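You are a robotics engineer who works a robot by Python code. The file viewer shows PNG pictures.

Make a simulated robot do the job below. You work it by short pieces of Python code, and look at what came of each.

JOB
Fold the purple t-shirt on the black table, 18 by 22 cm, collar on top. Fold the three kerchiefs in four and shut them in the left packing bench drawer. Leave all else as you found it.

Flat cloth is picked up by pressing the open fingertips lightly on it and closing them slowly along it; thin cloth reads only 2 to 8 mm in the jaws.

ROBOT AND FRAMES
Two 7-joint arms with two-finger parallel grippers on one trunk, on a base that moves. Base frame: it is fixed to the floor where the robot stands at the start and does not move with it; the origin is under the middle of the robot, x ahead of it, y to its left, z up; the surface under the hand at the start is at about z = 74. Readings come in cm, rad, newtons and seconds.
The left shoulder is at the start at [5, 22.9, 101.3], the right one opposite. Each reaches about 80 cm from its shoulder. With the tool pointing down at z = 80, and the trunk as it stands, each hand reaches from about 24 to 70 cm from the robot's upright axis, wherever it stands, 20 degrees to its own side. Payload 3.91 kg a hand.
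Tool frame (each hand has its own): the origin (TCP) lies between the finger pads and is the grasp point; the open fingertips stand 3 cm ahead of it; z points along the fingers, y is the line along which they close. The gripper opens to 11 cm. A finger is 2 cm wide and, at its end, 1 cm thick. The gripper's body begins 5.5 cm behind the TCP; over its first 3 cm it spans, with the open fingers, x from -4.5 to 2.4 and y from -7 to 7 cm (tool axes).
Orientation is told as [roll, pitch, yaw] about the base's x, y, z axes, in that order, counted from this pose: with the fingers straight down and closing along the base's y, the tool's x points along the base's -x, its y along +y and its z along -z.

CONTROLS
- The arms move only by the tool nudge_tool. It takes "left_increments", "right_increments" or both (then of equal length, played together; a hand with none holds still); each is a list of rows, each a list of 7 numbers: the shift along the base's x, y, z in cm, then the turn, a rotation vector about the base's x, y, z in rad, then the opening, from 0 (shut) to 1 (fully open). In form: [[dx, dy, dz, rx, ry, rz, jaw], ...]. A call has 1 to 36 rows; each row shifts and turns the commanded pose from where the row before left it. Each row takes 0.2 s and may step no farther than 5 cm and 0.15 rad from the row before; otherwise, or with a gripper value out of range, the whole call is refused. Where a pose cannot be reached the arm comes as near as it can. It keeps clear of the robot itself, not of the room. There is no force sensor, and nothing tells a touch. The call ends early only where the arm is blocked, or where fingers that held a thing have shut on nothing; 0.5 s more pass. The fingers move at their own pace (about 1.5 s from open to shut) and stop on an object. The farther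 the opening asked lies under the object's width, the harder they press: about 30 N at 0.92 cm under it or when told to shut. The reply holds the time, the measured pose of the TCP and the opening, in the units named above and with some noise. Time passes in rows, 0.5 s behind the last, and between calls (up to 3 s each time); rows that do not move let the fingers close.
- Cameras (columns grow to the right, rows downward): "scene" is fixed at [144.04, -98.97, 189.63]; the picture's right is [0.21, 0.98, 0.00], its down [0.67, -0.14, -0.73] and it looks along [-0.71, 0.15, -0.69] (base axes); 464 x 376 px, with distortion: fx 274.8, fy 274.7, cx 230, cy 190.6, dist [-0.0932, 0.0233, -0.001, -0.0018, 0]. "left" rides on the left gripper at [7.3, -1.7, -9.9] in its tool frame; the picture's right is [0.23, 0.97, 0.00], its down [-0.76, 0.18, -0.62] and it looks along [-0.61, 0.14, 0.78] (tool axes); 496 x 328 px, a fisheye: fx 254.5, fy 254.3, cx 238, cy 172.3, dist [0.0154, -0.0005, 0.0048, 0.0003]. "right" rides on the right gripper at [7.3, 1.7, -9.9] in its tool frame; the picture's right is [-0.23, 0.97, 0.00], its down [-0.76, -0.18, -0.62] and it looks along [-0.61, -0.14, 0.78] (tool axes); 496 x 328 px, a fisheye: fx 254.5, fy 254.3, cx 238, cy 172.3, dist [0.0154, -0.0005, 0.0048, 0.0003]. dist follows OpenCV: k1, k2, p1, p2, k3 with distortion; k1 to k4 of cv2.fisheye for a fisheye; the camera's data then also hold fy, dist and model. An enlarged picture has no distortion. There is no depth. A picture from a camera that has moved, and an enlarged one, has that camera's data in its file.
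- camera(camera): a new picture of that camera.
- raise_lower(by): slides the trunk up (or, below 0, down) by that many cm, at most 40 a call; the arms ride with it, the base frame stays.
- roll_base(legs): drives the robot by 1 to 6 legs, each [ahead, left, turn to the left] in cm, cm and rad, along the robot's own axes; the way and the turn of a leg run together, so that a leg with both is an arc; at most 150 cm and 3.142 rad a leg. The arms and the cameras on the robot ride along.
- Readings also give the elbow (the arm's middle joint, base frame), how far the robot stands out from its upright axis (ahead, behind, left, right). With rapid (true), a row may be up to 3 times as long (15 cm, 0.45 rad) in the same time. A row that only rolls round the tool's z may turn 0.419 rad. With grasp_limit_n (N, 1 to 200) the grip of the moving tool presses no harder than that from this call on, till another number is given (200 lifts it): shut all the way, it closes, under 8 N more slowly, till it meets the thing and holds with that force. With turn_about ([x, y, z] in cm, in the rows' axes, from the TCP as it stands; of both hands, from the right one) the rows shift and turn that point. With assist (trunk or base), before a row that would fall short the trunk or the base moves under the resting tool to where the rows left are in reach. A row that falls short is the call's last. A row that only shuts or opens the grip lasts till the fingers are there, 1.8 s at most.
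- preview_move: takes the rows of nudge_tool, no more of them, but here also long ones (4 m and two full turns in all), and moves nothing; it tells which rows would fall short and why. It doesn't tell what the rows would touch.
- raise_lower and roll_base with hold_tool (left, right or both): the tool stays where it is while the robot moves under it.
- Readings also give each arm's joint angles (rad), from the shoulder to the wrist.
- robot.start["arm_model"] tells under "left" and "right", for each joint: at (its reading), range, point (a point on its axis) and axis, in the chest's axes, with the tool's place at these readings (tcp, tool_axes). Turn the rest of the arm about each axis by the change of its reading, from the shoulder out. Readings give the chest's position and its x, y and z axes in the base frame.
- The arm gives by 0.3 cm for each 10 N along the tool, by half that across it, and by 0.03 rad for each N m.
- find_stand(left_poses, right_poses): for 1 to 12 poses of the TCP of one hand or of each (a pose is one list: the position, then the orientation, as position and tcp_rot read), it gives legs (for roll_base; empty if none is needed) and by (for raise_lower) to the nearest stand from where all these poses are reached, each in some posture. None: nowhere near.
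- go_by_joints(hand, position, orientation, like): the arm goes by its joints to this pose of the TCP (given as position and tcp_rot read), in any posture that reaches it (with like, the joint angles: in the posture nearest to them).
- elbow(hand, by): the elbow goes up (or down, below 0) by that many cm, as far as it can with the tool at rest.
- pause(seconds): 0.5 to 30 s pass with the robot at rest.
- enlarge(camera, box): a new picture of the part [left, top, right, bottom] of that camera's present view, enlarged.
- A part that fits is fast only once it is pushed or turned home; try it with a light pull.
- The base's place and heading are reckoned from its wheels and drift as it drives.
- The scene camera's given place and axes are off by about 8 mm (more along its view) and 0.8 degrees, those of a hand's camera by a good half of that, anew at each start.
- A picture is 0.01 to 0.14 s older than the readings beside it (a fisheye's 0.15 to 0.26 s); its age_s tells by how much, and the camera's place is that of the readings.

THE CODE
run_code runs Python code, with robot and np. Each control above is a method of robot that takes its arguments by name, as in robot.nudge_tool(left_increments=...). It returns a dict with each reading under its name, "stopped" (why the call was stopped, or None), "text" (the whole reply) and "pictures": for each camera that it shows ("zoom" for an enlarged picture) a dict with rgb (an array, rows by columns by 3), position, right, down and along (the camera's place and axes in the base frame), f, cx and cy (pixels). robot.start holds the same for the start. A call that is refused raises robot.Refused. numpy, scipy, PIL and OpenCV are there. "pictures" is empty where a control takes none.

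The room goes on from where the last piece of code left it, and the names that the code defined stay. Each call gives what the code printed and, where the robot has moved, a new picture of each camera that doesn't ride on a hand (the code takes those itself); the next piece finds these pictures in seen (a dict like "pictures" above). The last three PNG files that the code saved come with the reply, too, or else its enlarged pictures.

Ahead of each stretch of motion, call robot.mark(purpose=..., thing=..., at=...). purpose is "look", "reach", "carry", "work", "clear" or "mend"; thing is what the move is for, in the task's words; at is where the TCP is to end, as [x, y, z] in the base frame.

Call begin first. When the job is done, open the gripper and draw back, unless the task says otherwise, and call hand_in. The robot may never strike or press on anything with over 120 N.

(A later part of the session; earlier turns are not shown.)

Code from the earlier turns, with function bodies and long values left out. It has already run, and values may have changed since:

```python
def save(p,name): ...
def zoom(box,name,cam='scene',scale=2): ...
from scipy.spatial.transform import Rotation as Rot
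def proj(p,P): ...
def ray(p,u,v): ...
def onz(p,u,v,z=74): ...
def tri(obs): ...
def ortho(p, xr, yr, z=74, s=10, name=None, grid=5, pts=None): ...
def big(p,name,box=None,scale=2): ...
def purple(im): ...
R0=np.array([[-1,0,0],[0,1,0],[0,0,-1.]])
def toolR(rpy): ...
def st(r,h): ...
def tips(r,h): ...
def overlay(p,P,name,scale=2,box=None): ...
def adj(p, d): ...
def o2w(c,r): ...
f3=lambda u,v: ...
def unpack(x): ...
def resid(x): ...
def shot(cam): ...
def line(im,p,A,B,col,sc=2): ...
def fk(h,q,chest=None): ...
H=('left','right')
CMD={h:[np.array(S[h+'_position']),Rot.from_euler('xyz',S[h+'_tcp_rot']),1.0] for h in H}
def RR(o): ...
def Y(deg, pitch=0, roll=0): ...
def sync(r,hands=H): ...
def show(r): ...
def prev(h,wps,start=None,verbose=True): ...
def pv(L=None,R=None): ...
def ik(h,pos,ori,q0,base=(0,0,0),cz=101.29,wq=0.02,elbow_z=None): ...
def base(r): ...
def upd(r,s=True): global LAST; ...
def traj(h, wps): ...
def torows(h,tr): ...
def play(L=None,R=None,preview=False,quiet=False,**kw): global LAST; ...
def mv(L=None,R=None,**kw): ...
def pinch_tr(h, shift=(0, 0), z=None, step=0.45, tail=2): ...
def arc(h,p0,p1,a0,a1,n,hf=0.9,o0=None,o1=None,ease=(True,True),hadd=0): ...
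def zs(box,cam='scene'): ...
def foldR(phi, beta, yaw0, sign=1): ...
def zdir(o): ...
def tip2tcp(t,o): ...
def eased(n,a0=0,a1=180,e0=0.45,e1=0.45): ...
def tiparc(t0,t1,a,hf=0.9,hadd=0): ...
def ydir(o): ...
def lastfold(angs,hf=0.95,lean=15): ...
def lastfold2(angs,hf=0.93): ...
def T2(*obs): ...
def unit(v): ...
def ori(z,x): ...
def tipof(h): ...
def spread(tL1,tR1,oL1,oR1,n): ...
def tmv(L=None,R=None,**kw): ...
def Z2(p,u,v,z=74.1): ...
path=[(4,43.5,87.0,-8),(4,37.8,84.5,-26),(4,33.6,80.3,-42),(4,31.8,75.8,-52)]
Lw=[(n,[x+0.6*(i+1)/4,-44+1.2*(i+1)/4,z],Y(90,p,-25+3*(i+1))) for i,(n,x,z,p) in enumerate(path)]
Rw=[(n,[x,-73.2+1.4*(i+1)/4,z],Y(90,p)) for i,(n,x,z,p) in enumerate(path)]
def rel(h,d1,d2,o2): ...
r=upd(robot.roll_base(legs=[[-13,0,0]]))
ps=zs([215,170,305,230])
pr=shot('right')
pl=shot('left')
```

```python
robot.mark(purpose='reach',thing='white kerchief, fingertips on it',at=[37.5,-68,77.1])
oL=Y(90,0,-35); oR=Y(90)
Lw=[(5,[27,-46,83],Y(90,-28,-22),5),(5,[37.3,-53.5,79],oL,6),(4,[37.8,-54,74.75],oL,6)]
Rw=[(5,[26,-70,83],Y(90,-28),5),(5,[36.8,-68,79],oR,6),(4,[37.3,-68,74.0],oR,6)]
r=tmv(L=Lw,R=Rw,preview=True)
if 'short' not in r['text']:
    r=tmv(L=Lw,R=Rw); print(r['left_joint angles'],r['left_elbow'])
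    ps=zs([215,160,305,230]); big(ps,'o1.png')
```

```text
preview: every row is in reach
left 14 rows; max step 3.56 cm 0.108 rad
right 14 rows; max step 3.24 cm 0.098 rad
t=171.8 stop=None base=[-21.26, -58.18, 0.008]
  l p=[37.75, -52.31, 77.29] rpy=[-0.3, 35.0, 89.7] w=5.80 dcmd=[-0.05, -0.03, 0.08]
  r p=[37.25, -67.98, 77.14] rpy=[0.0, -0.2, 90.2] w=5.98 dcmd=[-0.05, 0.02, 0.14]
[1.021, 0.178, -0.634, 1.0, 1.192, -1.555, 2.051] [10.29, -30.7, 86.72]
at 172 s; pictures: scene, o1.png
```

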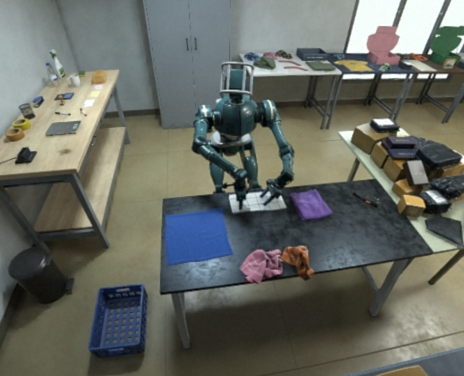

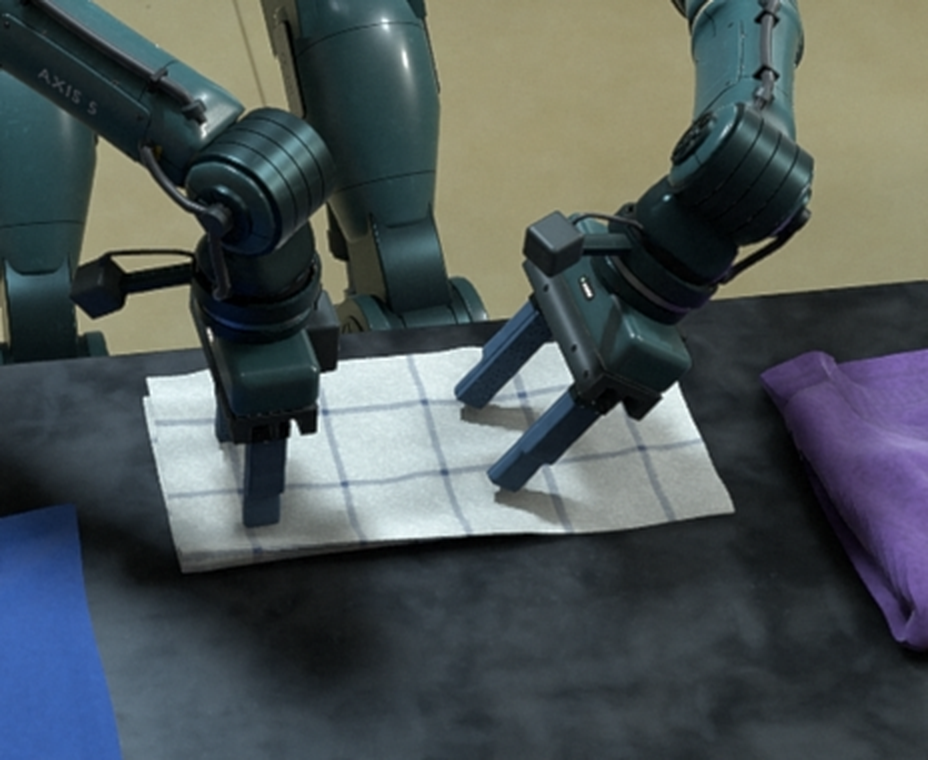

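```python
robot.mark(purpose='work',thing='white kerchief, slide its open edge over the table edge',at=[30.7,-68,77])
pL=CMD['left'][0].copy(); pR=CMD['right'][0].copy()
mv(L=[(8,pL+[-5.7,0,-0.05],Rot.from_euler('z',-3.2,degrees=True)*oL)],R=[(8,pR+[-6.5,0,0],Y(86.8))])
ps=zs([215,160,305,230]); big(ps,'o1.png'); pr=shot('right'); pl=shot('left')
ortho(pr,(16,50),(-80,-36),z=74.3,s=18,name='o2.png',grid=2); ortho(ps,(16,50),(-80,-36),z=74.3,s=18,name='o3.png',grid=2)
```

```text
t=174.1 stop=None base=[-21.26, -58.18, 0.008]
  l p=[32.02, -52.23, 77.24] rpy=[-0.3, 35.0, 86.4] w=5.77 dcmd=[-0.08, 0.05, 0.08]
  r p=[30.76, -67.99, 77.13] rpy=[-0.1, -0.2, 86.8] w=5.98 dcmd=[-0.04, 0.01, 0.13]
at 175 s; pictures: scene, o1.png, o2.png, o3.png
```

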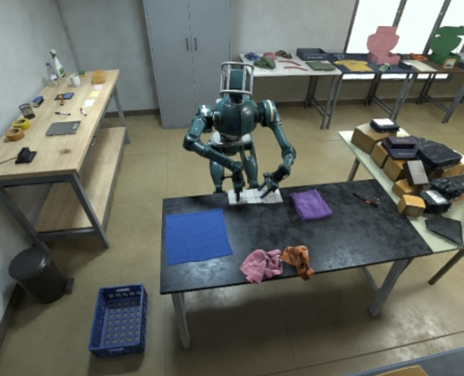

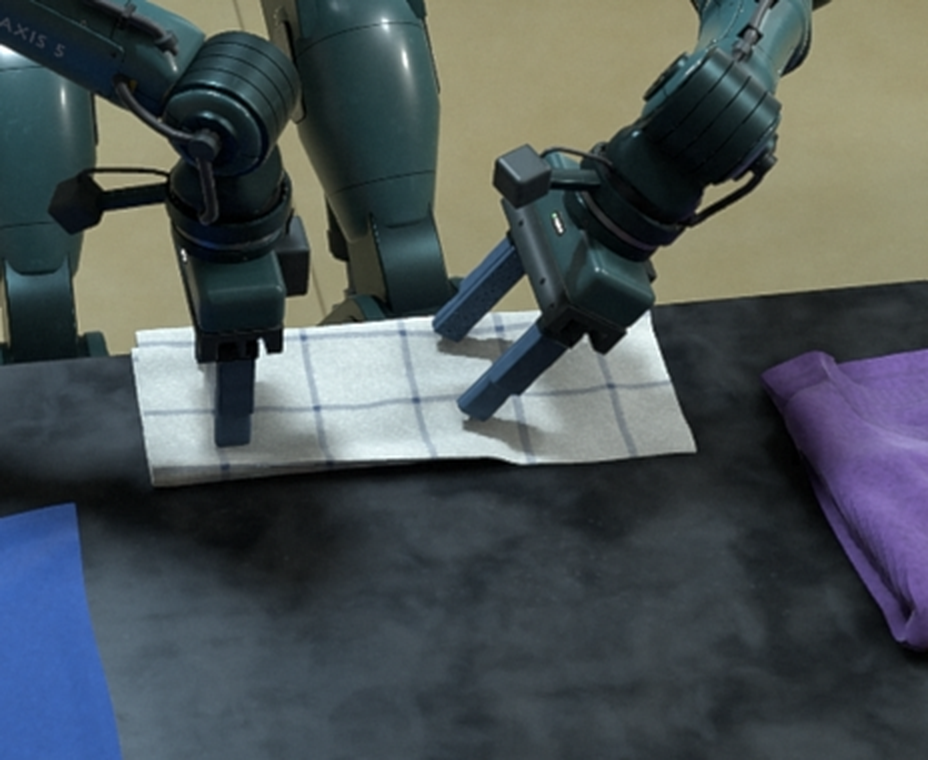

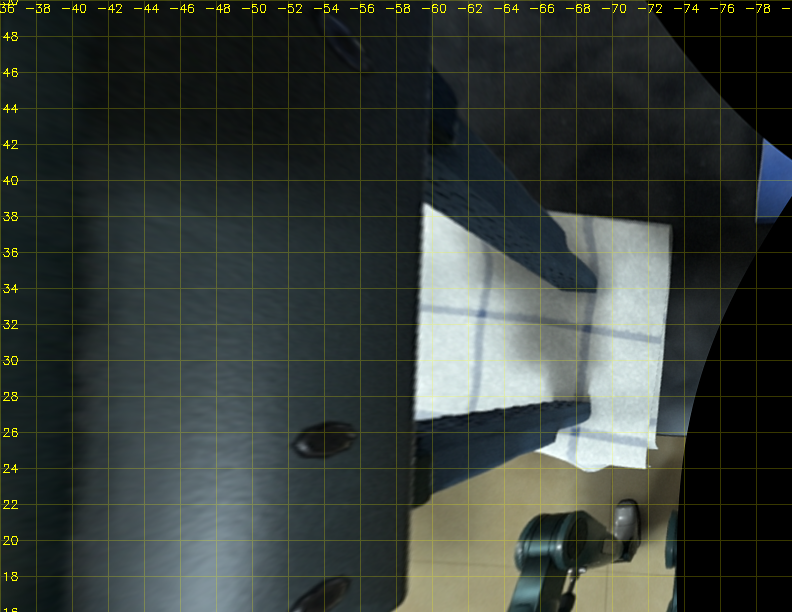

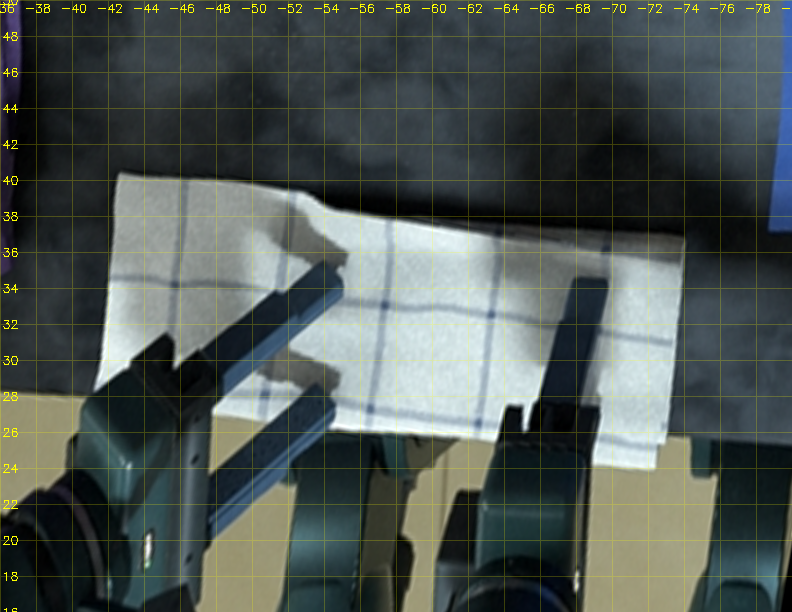

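```python
def Hh(yaw,roll,pitch=0):
    # level hand pointing along yaw; roll 0: camera on the right (-y), -90: camera up, -180: camera on the left; pitch>0 points the fingers down
    return Rot.from_euler('z',yaw,degrees=True)*Rot.from_euler('y',pitch,degrees=True)*Rot.from_euler('x',roll,degrees=True)*Y(90,-90)
oH=Hh(-4,0); print((oH.as_matrix()@R0).round(2))
robot.mark(purpose='reach',thing='white kerchief, right corner of the half fold',at=[22.4,-70.7,74.3])
Rw=[(2,[30.6,-68,77.5],Y(86.8,-8),6),(6,[21,-70,79],Y(86.5,-52),7),(5,[18,-70.5,73],oH,7)]
r=tmv(R=Rw,preview=True)
if 'short' not in r['text']:
    r=tmv(R=Rw); print(r['right_joint angles'],r['right_elbow'])
    pr=shot('right'); big(pr,'o1.png'); ps=zs([215,170,275,220]); big(ps,'o2.png')
```

```text
[[-0.07 -0.    1.  ]
 [-1.    0.   -0.07]
 [-0.   -1.   -0.  ]]
preview: every row is in reach
right 13 rows; max step 2.53 cm 0.133 rad
t=178.4 stop=None base=[-21.26, -58.18, 0.008]
  l p=[32.04, -52.21, 77.24] rpy=[-0.2, 35.3, 86.7] w=6.03 dcmd=[-0.06, 0.07, 0.08]
  r p=[14.97, -70.23, 72.99] rpy=[-90.2, -0.1, 85.9] w=6.83 dcmd=[-0.04, 0.06, -0.01]
[0.965, 0.522, -2.175, 2.121, -0.824, -2.012, 0.384] [5.79, -94.79, 84.6]
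at 178 s; pictures: scene, o1.png, o2.png
```

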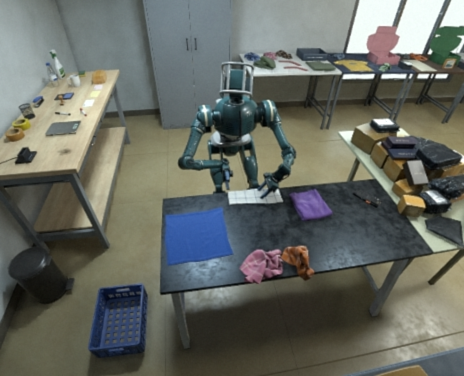

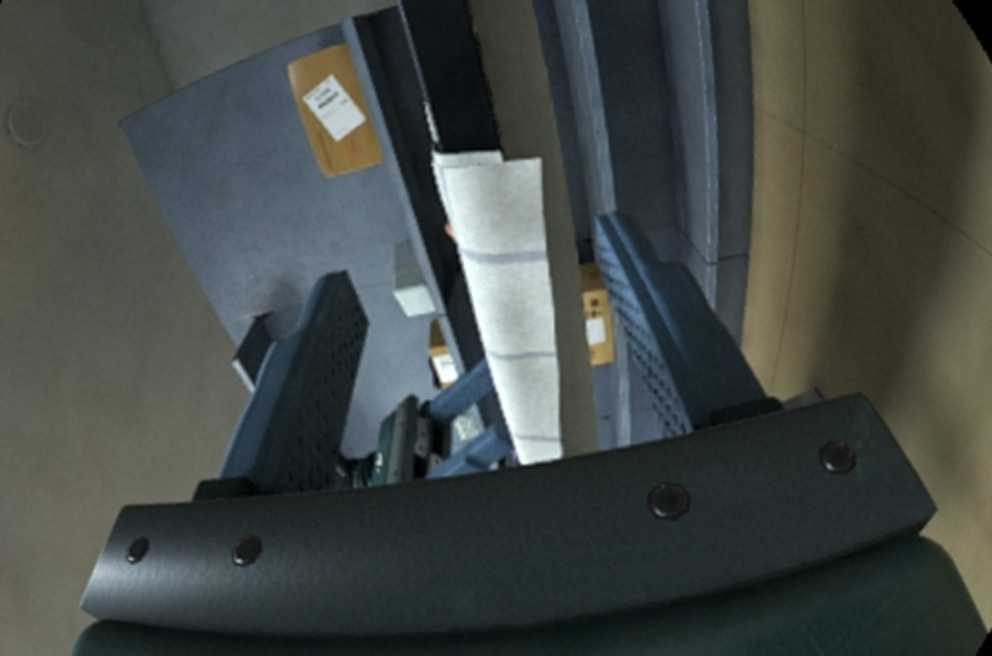

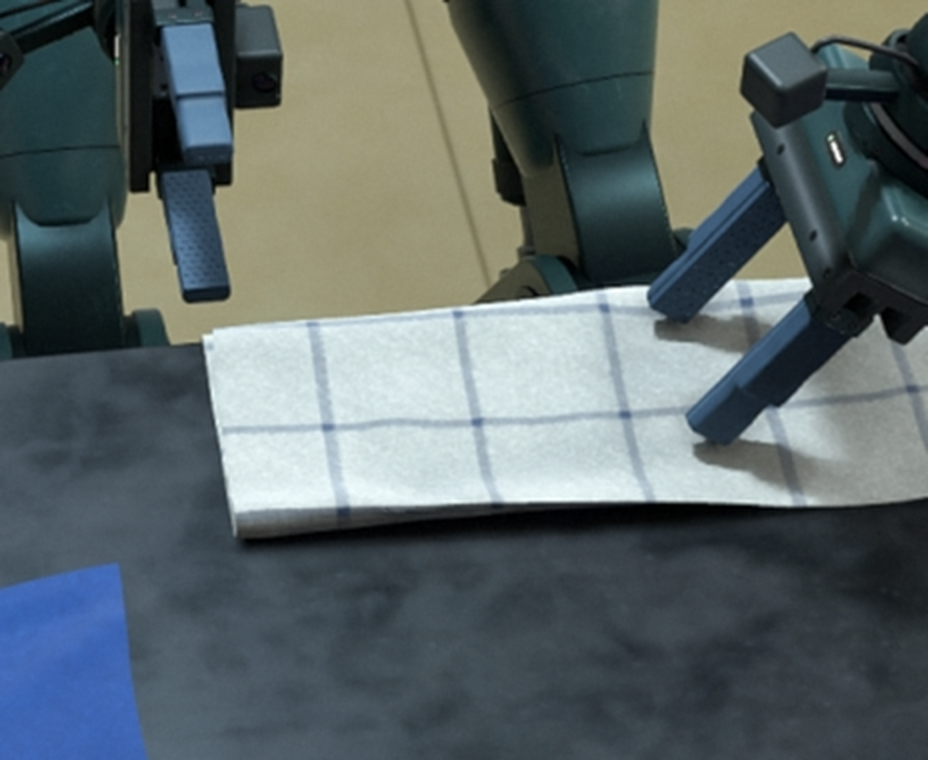

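```python
zr=zs([195,50,295,140],'right'); big(zr,'o1.png')
def onplane(p,u,v,ax,val):
    d=ray(p,u/2-.25,v/2-.25); o=np.asarray(p['position']); X=o+d*(val-o[ax])/d[ax]; print(X.round(2)); return X
print(pr['position'])
for yy in (-71.8,-72.2,-72.6):
    onplane(pr,541,158,1,yy); onplane(pr,500,150,1,yy); onplane(pr,441,167,1,yy)
for u,v in ((428,130),(497,130),(405,30),(472,30)): onplane(pr,u,v,0,25.9)
```

```text
[  5.276 -76.61   71.355]
[ 23.14 -71.8   70.36]
[ 25.62 -71.8   71.78]
[ 24.96 -71.8   74.17]
[ 21.65 -72.2   70.45]
[ 23.92 -72.2   71.74]
[ 23.33 -72.2   73.93]
[ 20.17 -72.6   70.53]
[ 22.23 -72.6   71.71]
[ 21.69 -72.6   73.7 ]
[ 25.9  -73.22  74.41]
[ 25.9  -72.58  71.72]
[ 25.9  -77.4   74.23]
[ 25.9  -76.75  71.76]
at 178 s; pictures: o1.png
```

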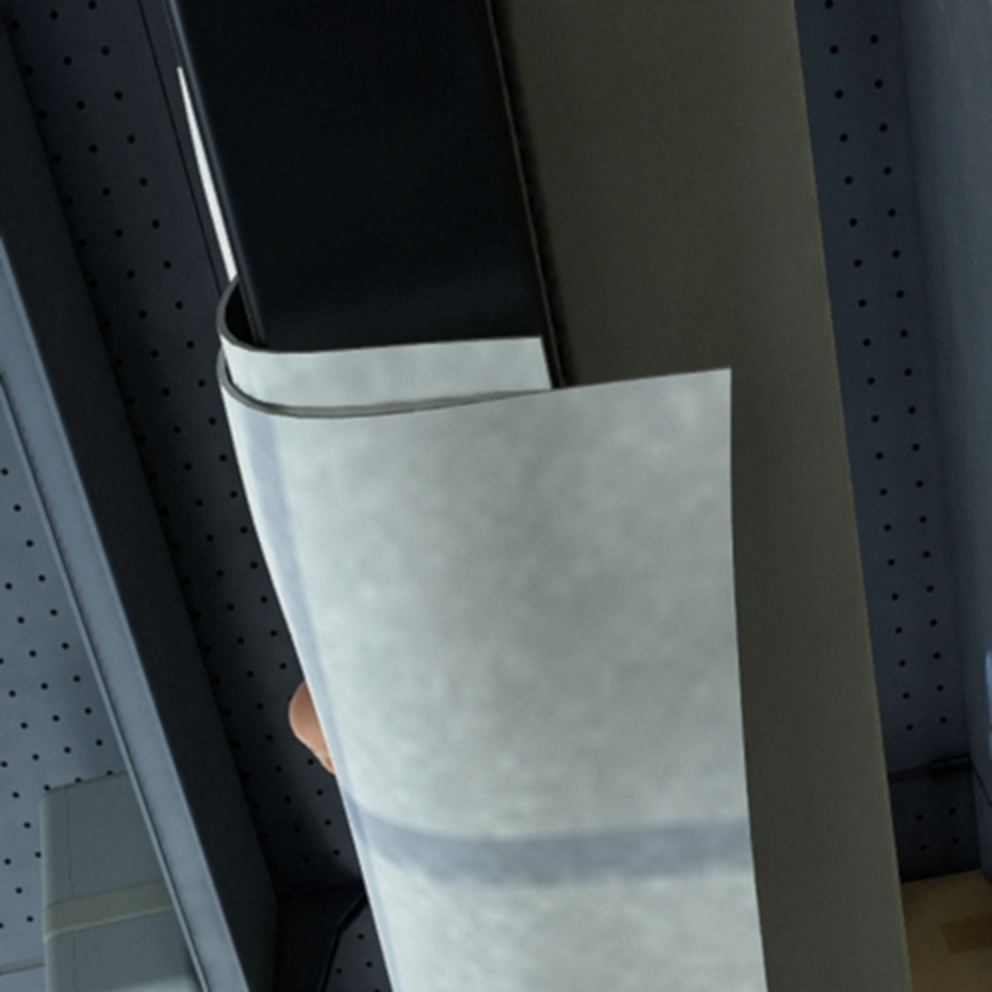

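```python
yy=-70.6
Rw=[(5,[27.2,yy,73.0],oH,6.6),(3,[25.4,yy,74.1],oH,5.2),(3,[24.4,yy,74.9],oH,3.4),(3,[25.2,yy,75.0],oH,2.2)]
r=tmv(R=Rw,preview=True)
if 'short' not in r['text']:
    r=tmv(R=Rw); print(r['right_joint angles'],r['right_elbow'])
    zr=zs([170,50,310,170],'right'); big(zr,'o1.png'); ps=zs([215,170,275,220]); big(ps,'o2.png')
```

```text
preview: every row is in reach
right 14 rows; max step 2.48 cm 0.000 rad
t=181.6 stop=None base=[-21.26, -58.18, 0.008]
  l p=[32.05, -52.21, 77.24] rpy=[-0.2, 35.3, 86.7] w=6.03 dcmd=[-0.05, 0.07, 0.08]
  r p=[22.12, -70.42, 75.0] rpy=[-89.9, -0.1, 86.1] w=2.23 dcmd=[-0.09, -0.03, 0.0]
[0.923, 0.627, -1.888, 2.056, -0.782, -1.714, 0.298] [4.2, -97.4, 85.1]
at 182 s; pictures: scene, o1.png, o2.png
```

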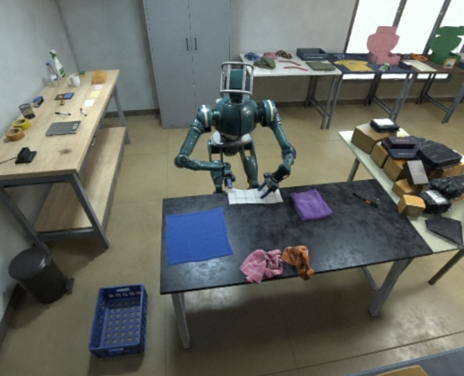

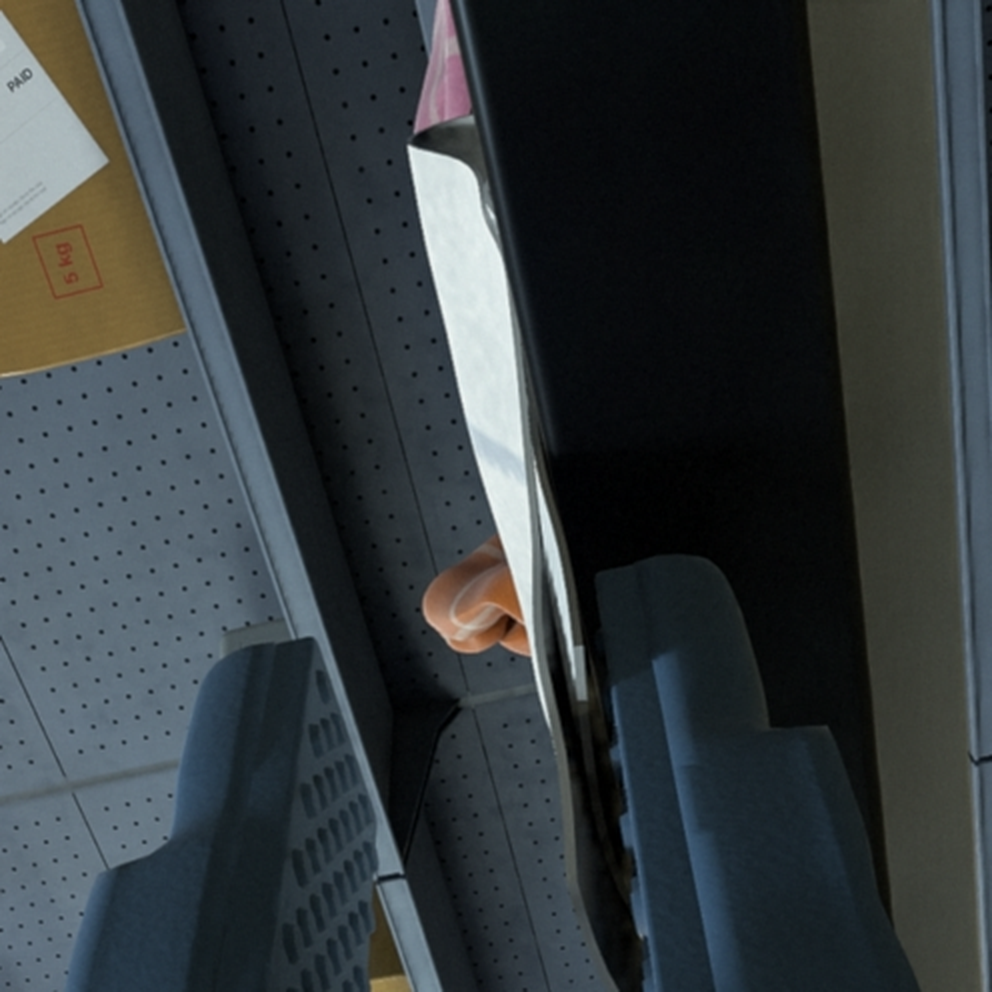

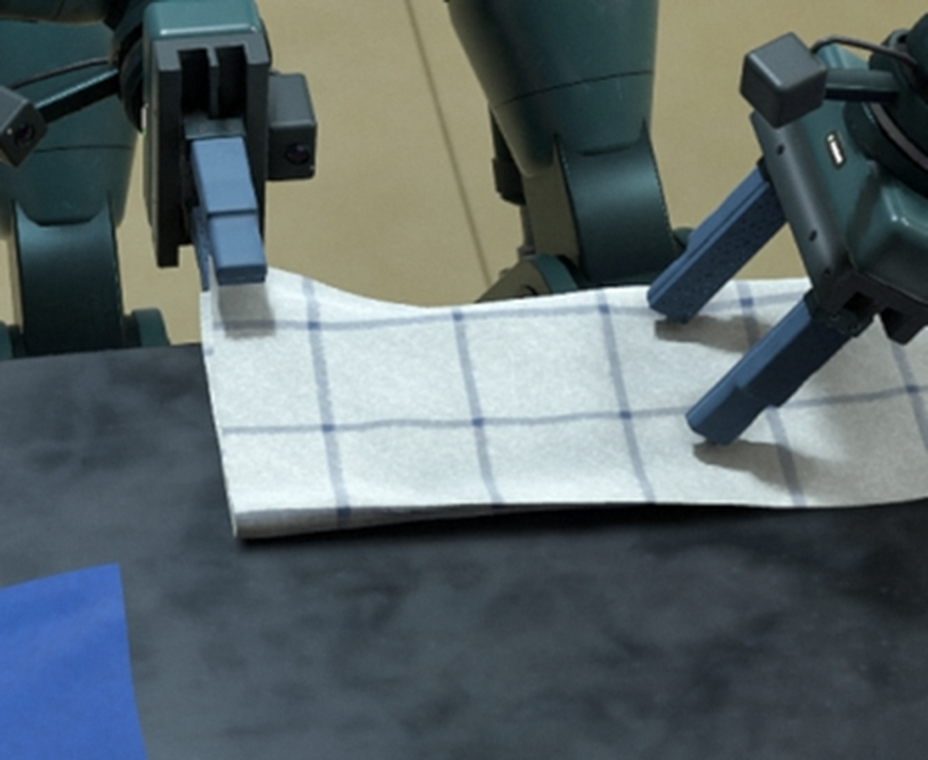

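```python
tmv(R=[(3,[25.3,yy,76.5],oH,2.0),(4,[28.2,yy-0.2,76.5],oH,2.0)])
zr=zs([170,50,330,200],'right'); big(zr,'o1.png'); ps=zs([215,170,275,220]); big(ps,'o2.png')
```

```text
t=183.3 stop=None base=[-21.26, -58.18, 0.008]
  l p=[32.05, -52.21, 77.24] rpy=[-0.2, 35.3, 86.7] w=6.03 dcmd=[-0.05, 0.07, 0.08]
  r p=[25.14, -70.58, 76.49] rpy=[-89.9, -0.1, 86.2] w=1.93 dcmd=[-0.07, 0.01, -0.01]
at 183 s; pictures: scene, o1.png, o2.png
```

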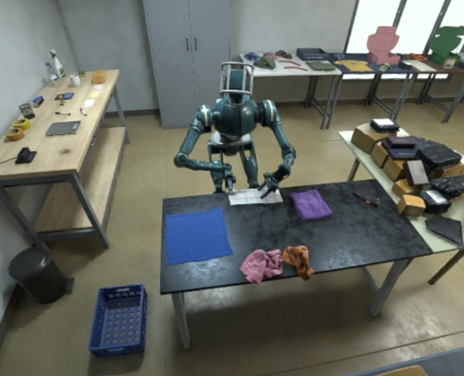

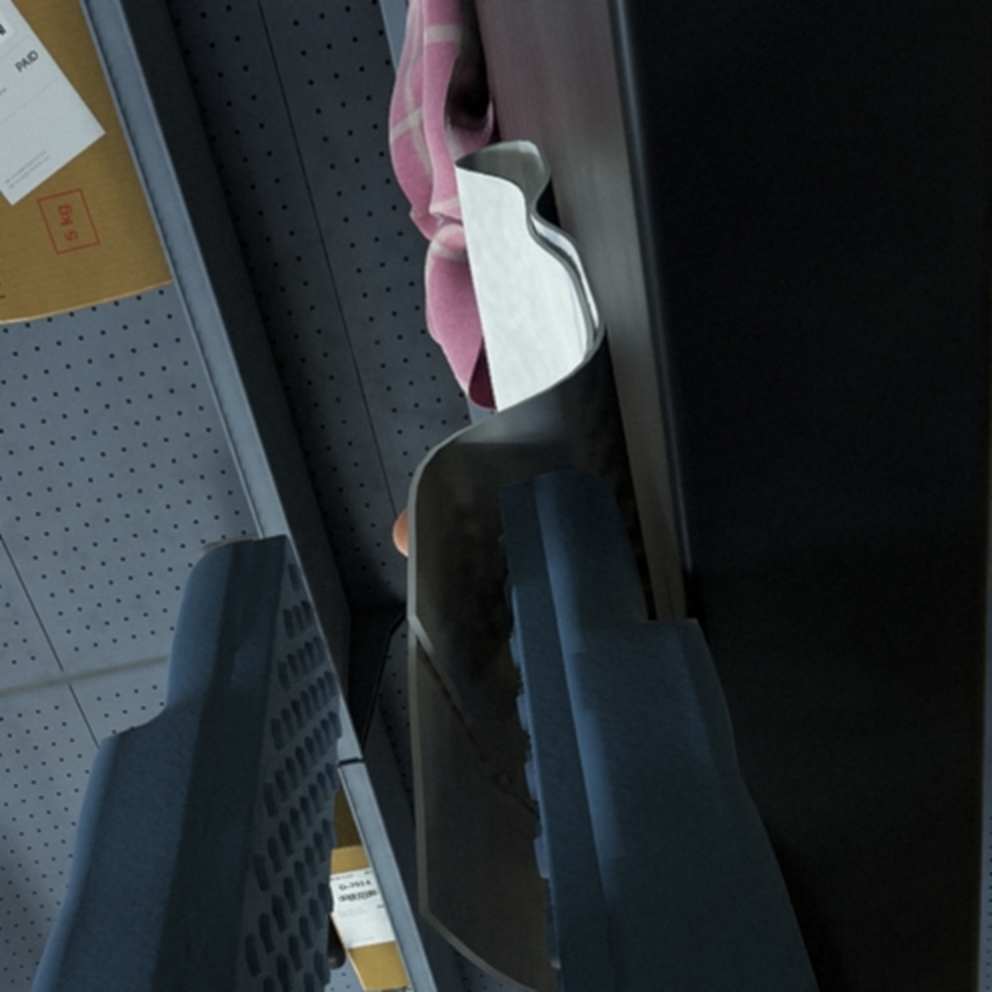

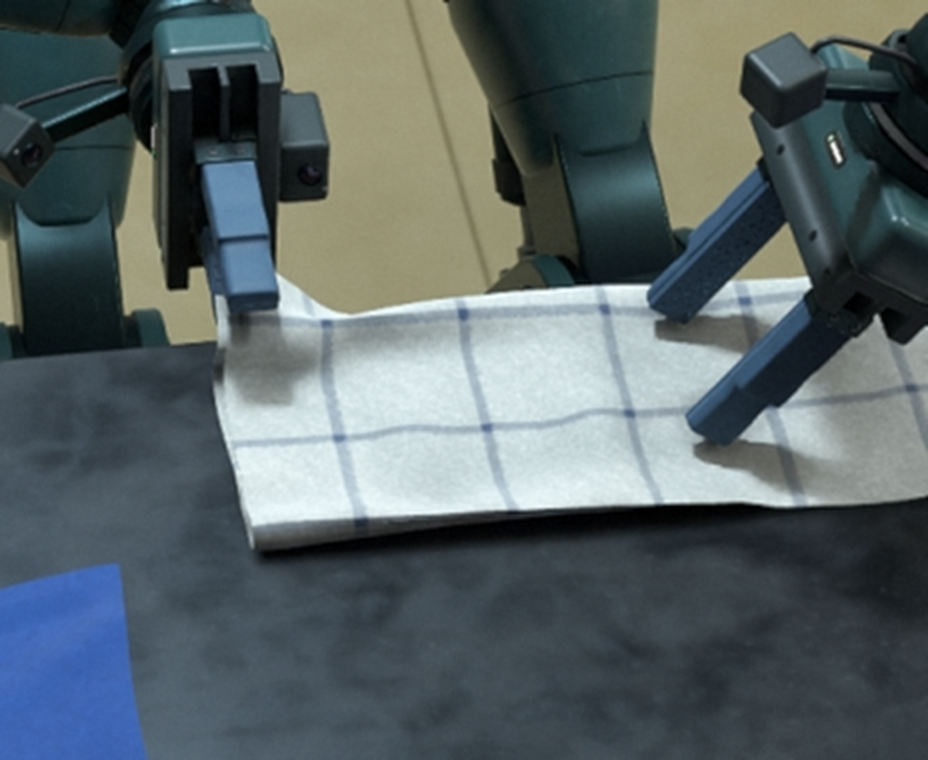

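```python
tmv(R=[(2,[28.2,yy-0.2,76.15],oH,1.3),(1,[28.2,yy-0.2,75.7],oH,0),(1,[28.2,yy-0.2,75.7],oH,0)])
t0=[28.2,-70.8,75.7]; t1=[28.6,-42.8,76.0]
def fold2(angs):
    tr=[]
    for a in angs:
        o=Hh(-4-2*a/180,-(a+10*np.sin(np.radians(a)))); tr.append((tip2tcp(tiparc(t0,t1,a,0.84),o),o,0))
    return tr
r=play(R=fold2(eased(28,0,180)),preview=True)
robot.mark(purpose='work',thing='white kerchief, second fold',at=[25.6,-42.5,76])
if 'short' not in r['text']:
    r=play(R=fold2(eased(12,0,80))); print(r['right_joint angles'])
    ps=zs([215,160,295,225]); big(ps,'o2.png'); pl=shot('left'); big(pl,'o1.png'); pr=shot('right'); big(pr,'o3.png')
```

```text
t=184.2 stop=None base=[-21.26, -58.18, 0.008]
  l p=[32.05, -52.21, 77.24] rpy=[-0.2, 35.3, 86.7] w=6.03 dcmd=[-0.05, 0.07, 0.08]
  r p=[25.11, -70.64, 75.72] rpy=[-90.0, -0.1, 86.1] w=0.23 dcmd=[-0.1, -0.05, 0.02]
preview: right hand would fall short: row 22, 23, 24, 25, 26, 27, 28 (row 22: the arm would meet the other arm; short by 0.4 cm and 0.017 rad; another posture of the arm reaches the last pose; with assist the robot looks for a place from which the rows are in reach)
right 28 rows; max step 2.00 cm 0.149 rad
at 184 s; pictures: scene
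```

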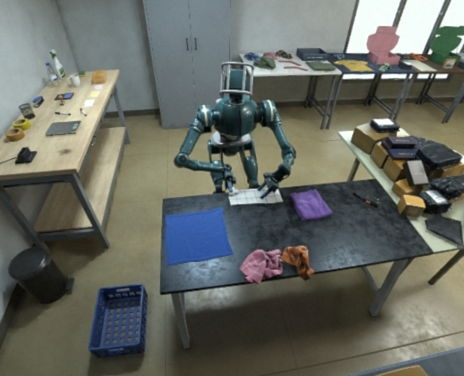

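```python
r=play(R=fold2(eased(14,0,80))); print(r['right_joint angles'])
ps=zs([215,160,295,225]); big(ps,'o2.png'); pl=shot('left'); big(pl,'o1.png'); pr=shot('right'); big(pr,'o3.png')
```

```text
t=187.4 stop=None base=[-21.26, -58.18, 0.008]
  l p=[32.05, -52.22, 77.24] rpy=[-0.2, 35.3, 86.7] w=6.03 dcmd=[-0.05, 0.06, 0.08]
  r p=[25.31, -58.96, 87.36] rpy=[-75.7, 89.7, 99.4] w=0.23 dcmd=[-0.07, 0.02, -0.05]
[1.457, 0.187, -1.963, 2.025, -0.152, -1.976, -1.22]
at 188 s; pictures: scene, o2.png, o1.png, o3.png
```

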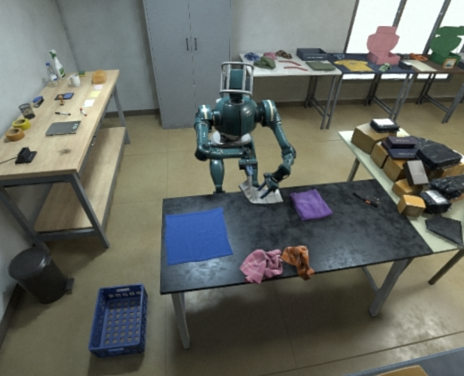

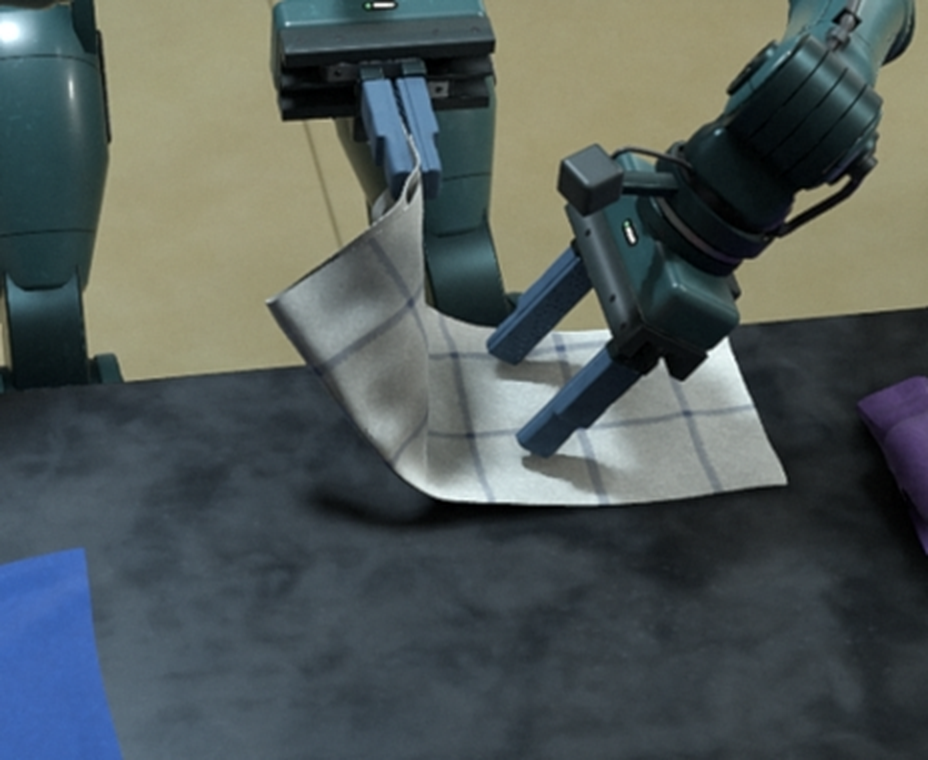

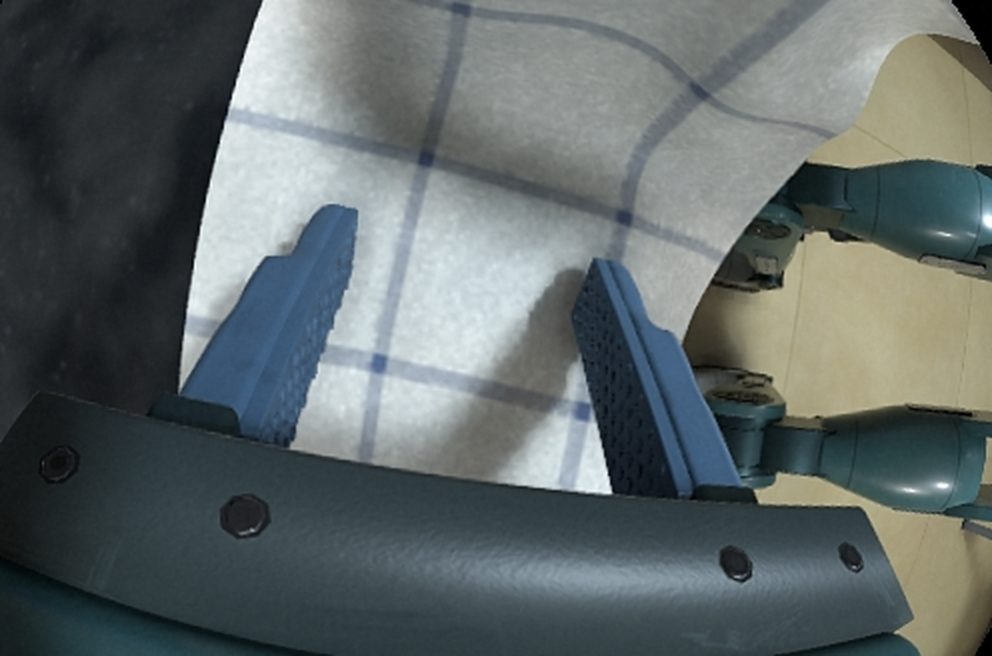

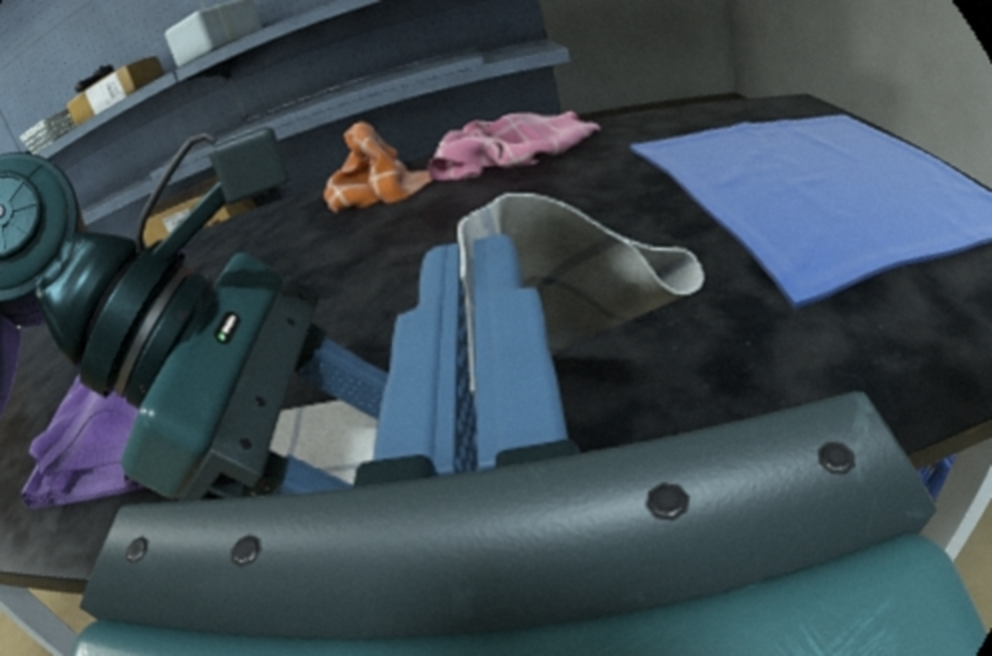

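```python
def fold2(angs,hf=0.88):
    tr=[]
    for a in angs:
        lead=np.interp(a,[80,118,160,180],[0,20,12,0]); hh=np.interp(a,[80,110],[0.84,hf])
        o=Hh(-4-2*a/180+lead,-(a+10*np.sin(np.radians(a)))); tr.append((tip2tcp(tiparc(t0,t1,a,hh),o),o,0))
    return tr
r=play(R=fold2(eased(8,80,118)),preview=True)
if 'short' not in r['text']:
    r=play(R=fold2(eased(8,80,118))); print(r['right_joint angles'])
    ps=zs([215,160,295,225]); big(ps,'o2.png'); pl=shot('left'); big(pl,'o1.png'); pr=shot('right'); big(pr,'o3.png')
```

```text
preview: every row is in reach
right 8 rows; max step 1.29 cm 0.116 rad
t=189.6 stop=None base=[-21.26, -58.18, 0.008]
  l p=[32.05, -52.21, 77.24] rpy=[-0.2, 35.3, 86.7] w=6.03 dcmd=[-0.05, 0.07, 0.08]
  r p=[25.57, -51.05, 86.76] rpy=[89.9, 53.3, -75.2] w=0.23 dcmd=[-0.02, -0.06, -0.04]
[1.669, 0.026, -2.157, 1.957, -0.073, -1.669, -1.632]
at 190 s; pictures: scene, o2.png, o1.png, o3.png
```

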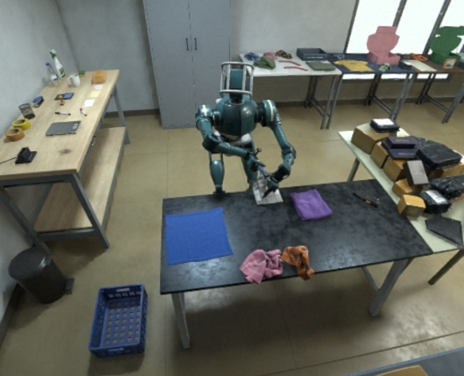

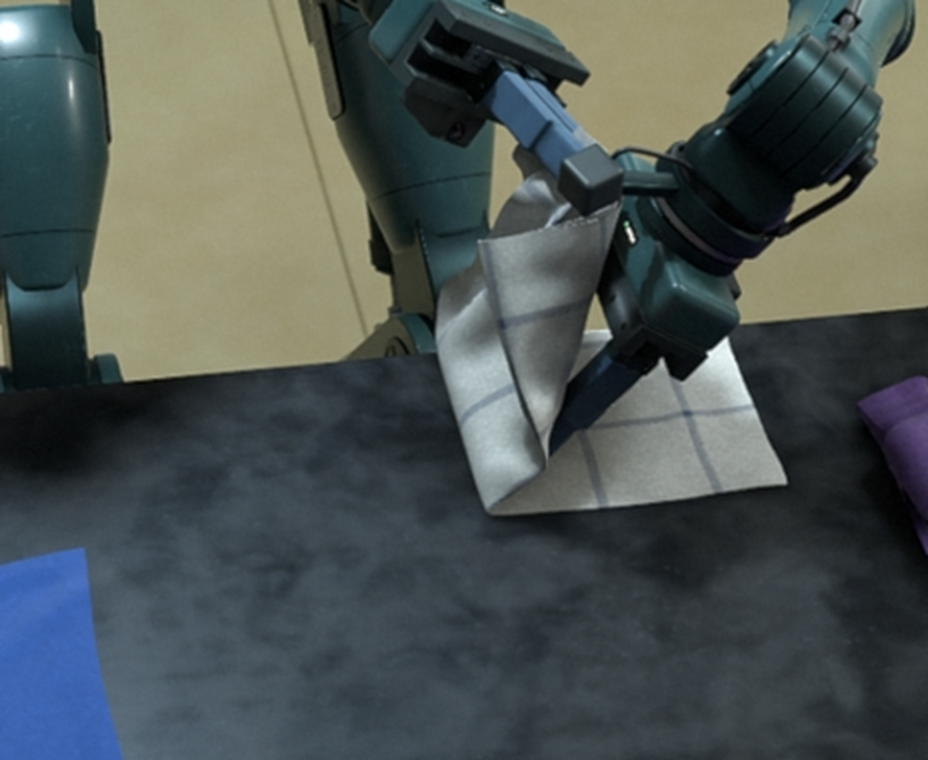

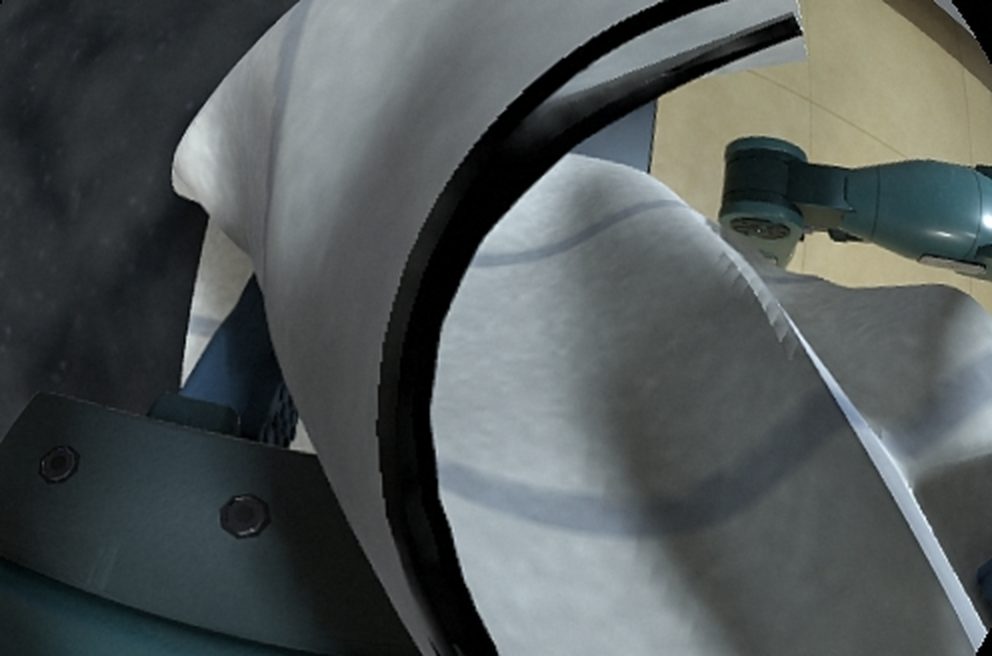

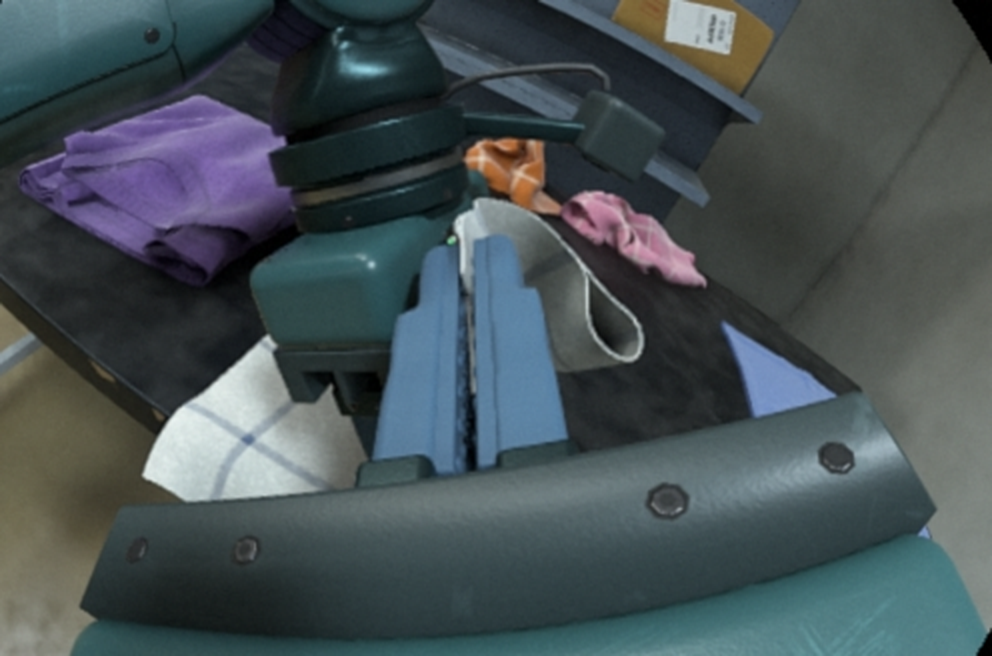

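```python
tl=tipof('left'); ol=CMD['left'][1]
Lt=traj('left',[(2,CMD['left'][0]+[0,0.8,1.0]),(5,[34,-38,87],Y(80,0,-35)),(8,[36,-28,96],Y(50,-10,-20),3)])
Rt=[(CMD['right'][0],CMD['right'][1],0)]*4+fold2(eased(14,118,180))
r=play(L=Lt,R=Rt,preview=True)
```

```text
preview: every row is in reach
left 18 rows; max step 4.04 cm 0.079 rad
right 18 rows; max step 1.29 cm 0.093 rad
at 190 s; pictures: scene
```

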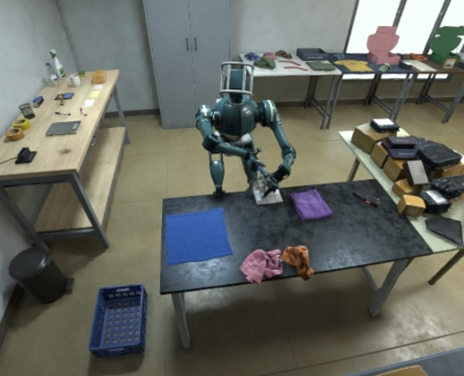

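```python
r=play(L=Lt,R=Rt); print(r['right_joint angles'],r['left_joint angles'])
ps=zs([235,170,305,225]); big(ps,'o2.png'); pl=shot('left'); big(pl,'o1.png'); pr=shot('right'); big(pr,'o3.png')
```

```text
t=194.3 stop=None base=[-21.26, -58.18, 0.008]
  l p=[35.98, -28.05, 96.04] rpy=[-20.3, 9.0, 50.0] w=3.01 dcmd=[-0.02, -0.05, 0.04]
  r p=[25.51, -42.51, 75.97] rpy=[90.0, -0.1, -96.1] w=0.23 dcmd=[-0.11, -0.02, -0.03]
[1.15, -0.387, -2.066, 1.171, -0.15, -1.801, -2.695] [1.382, 0.705, -0.752, 1.197, 1.41, -1.852, 1.314]
at 194 s; pictures: scene, o2.png, o1.png, o3.png
```

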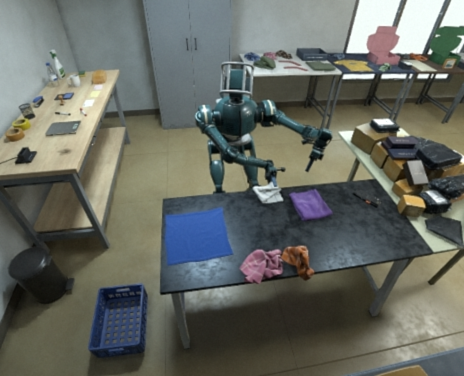

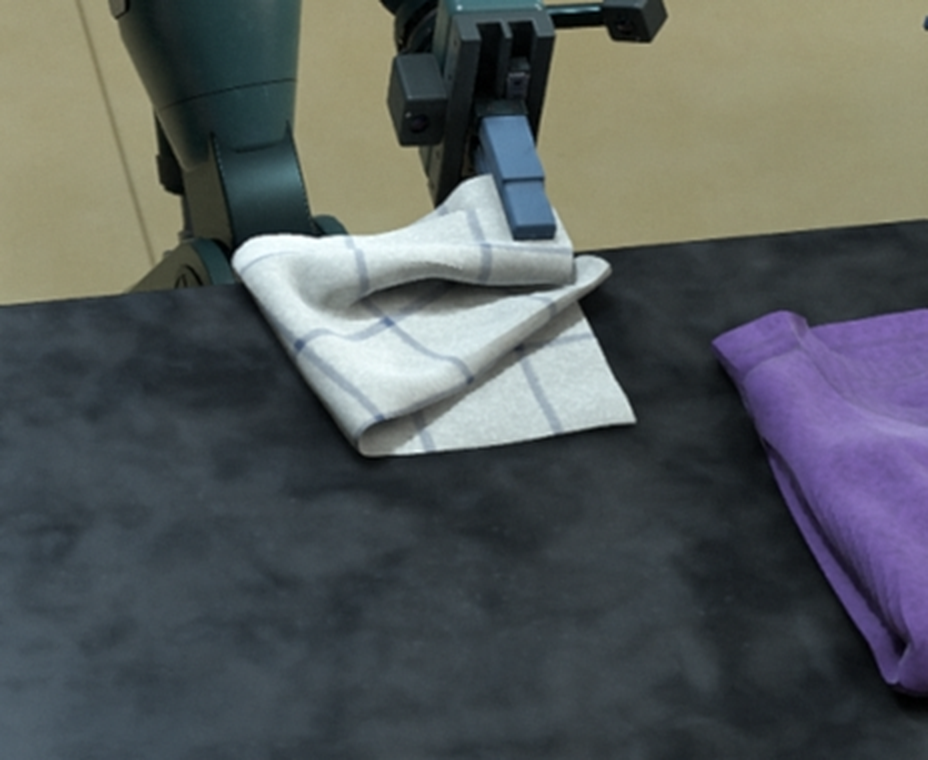

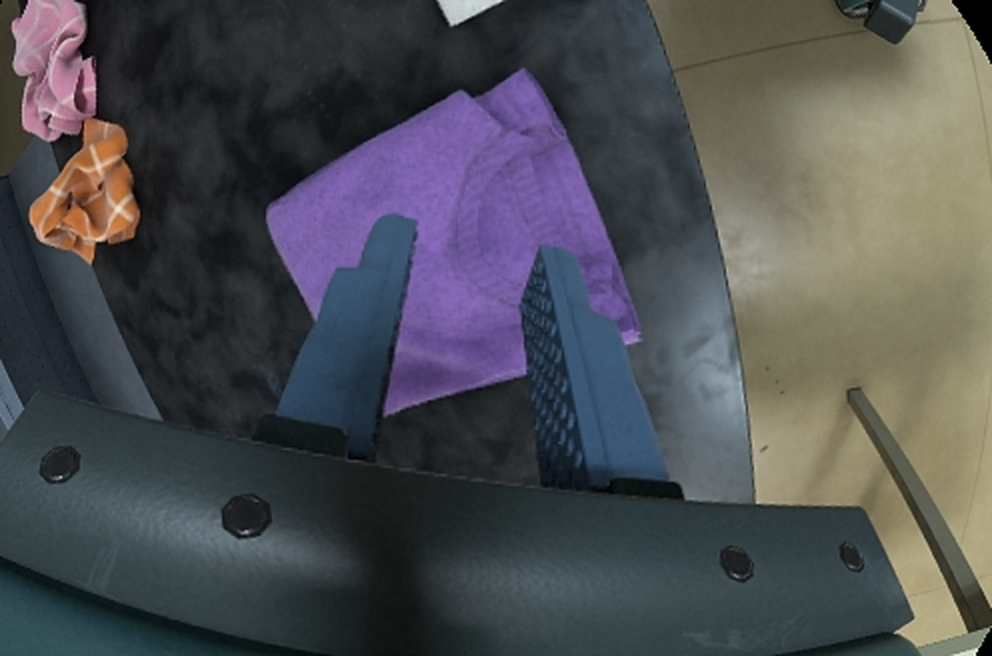

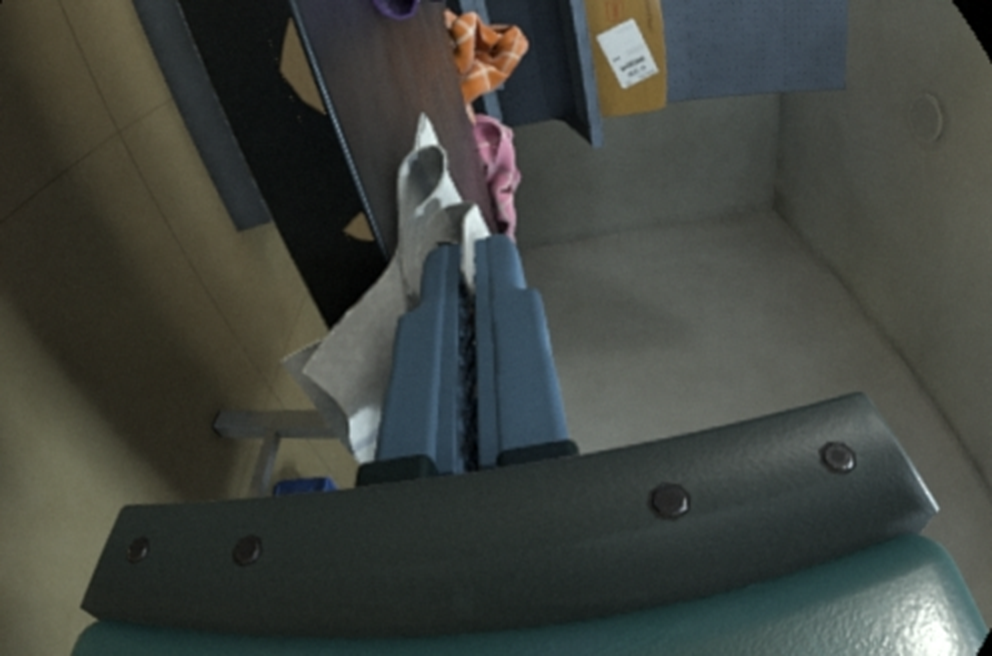

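```python
ps=zs([245,178,290,212]); big(ps,'o2.png'); ortho(ps,(20,46),(-64,-34),z=75.2,s=28,name='o1.png',grid=2)
robot.mark(purpose='reach',thing='white kerchief, far corner',at=[32.5,-44,77.7])
Lw=[(14,[34,-42,86],Y(-55,-8),3)]
r=mv(L=Lw,preview=True)
if 'short' not in r['text']:
    mv(L=Lw); pl=shot('left'); ortho(pl,(20,46),(-64,-34),z=75.2,s=28,name='o3.png',grid=2)
```

```text
preview: every row is in reach
left 14 rows; max step 1.66 cm 0.136 rad
t=197.7 stop=None base=[-21.26, -58.18, 0.008]
  l p=[34.0, -42.06, 85.97] rpy=[6.3, -4.4, -55.5] w=3.01 dcmd=[0.0, -0.06, -0.03]
  r p=[25.54, -42.53, 75.98] rpy=[90.0, 0.0, -96.1] w=0.23 dcmd=[-0.08, -0.04, -0.02]
at 198 s; pictures: scene, o2.png, o1.png, o3.png
```

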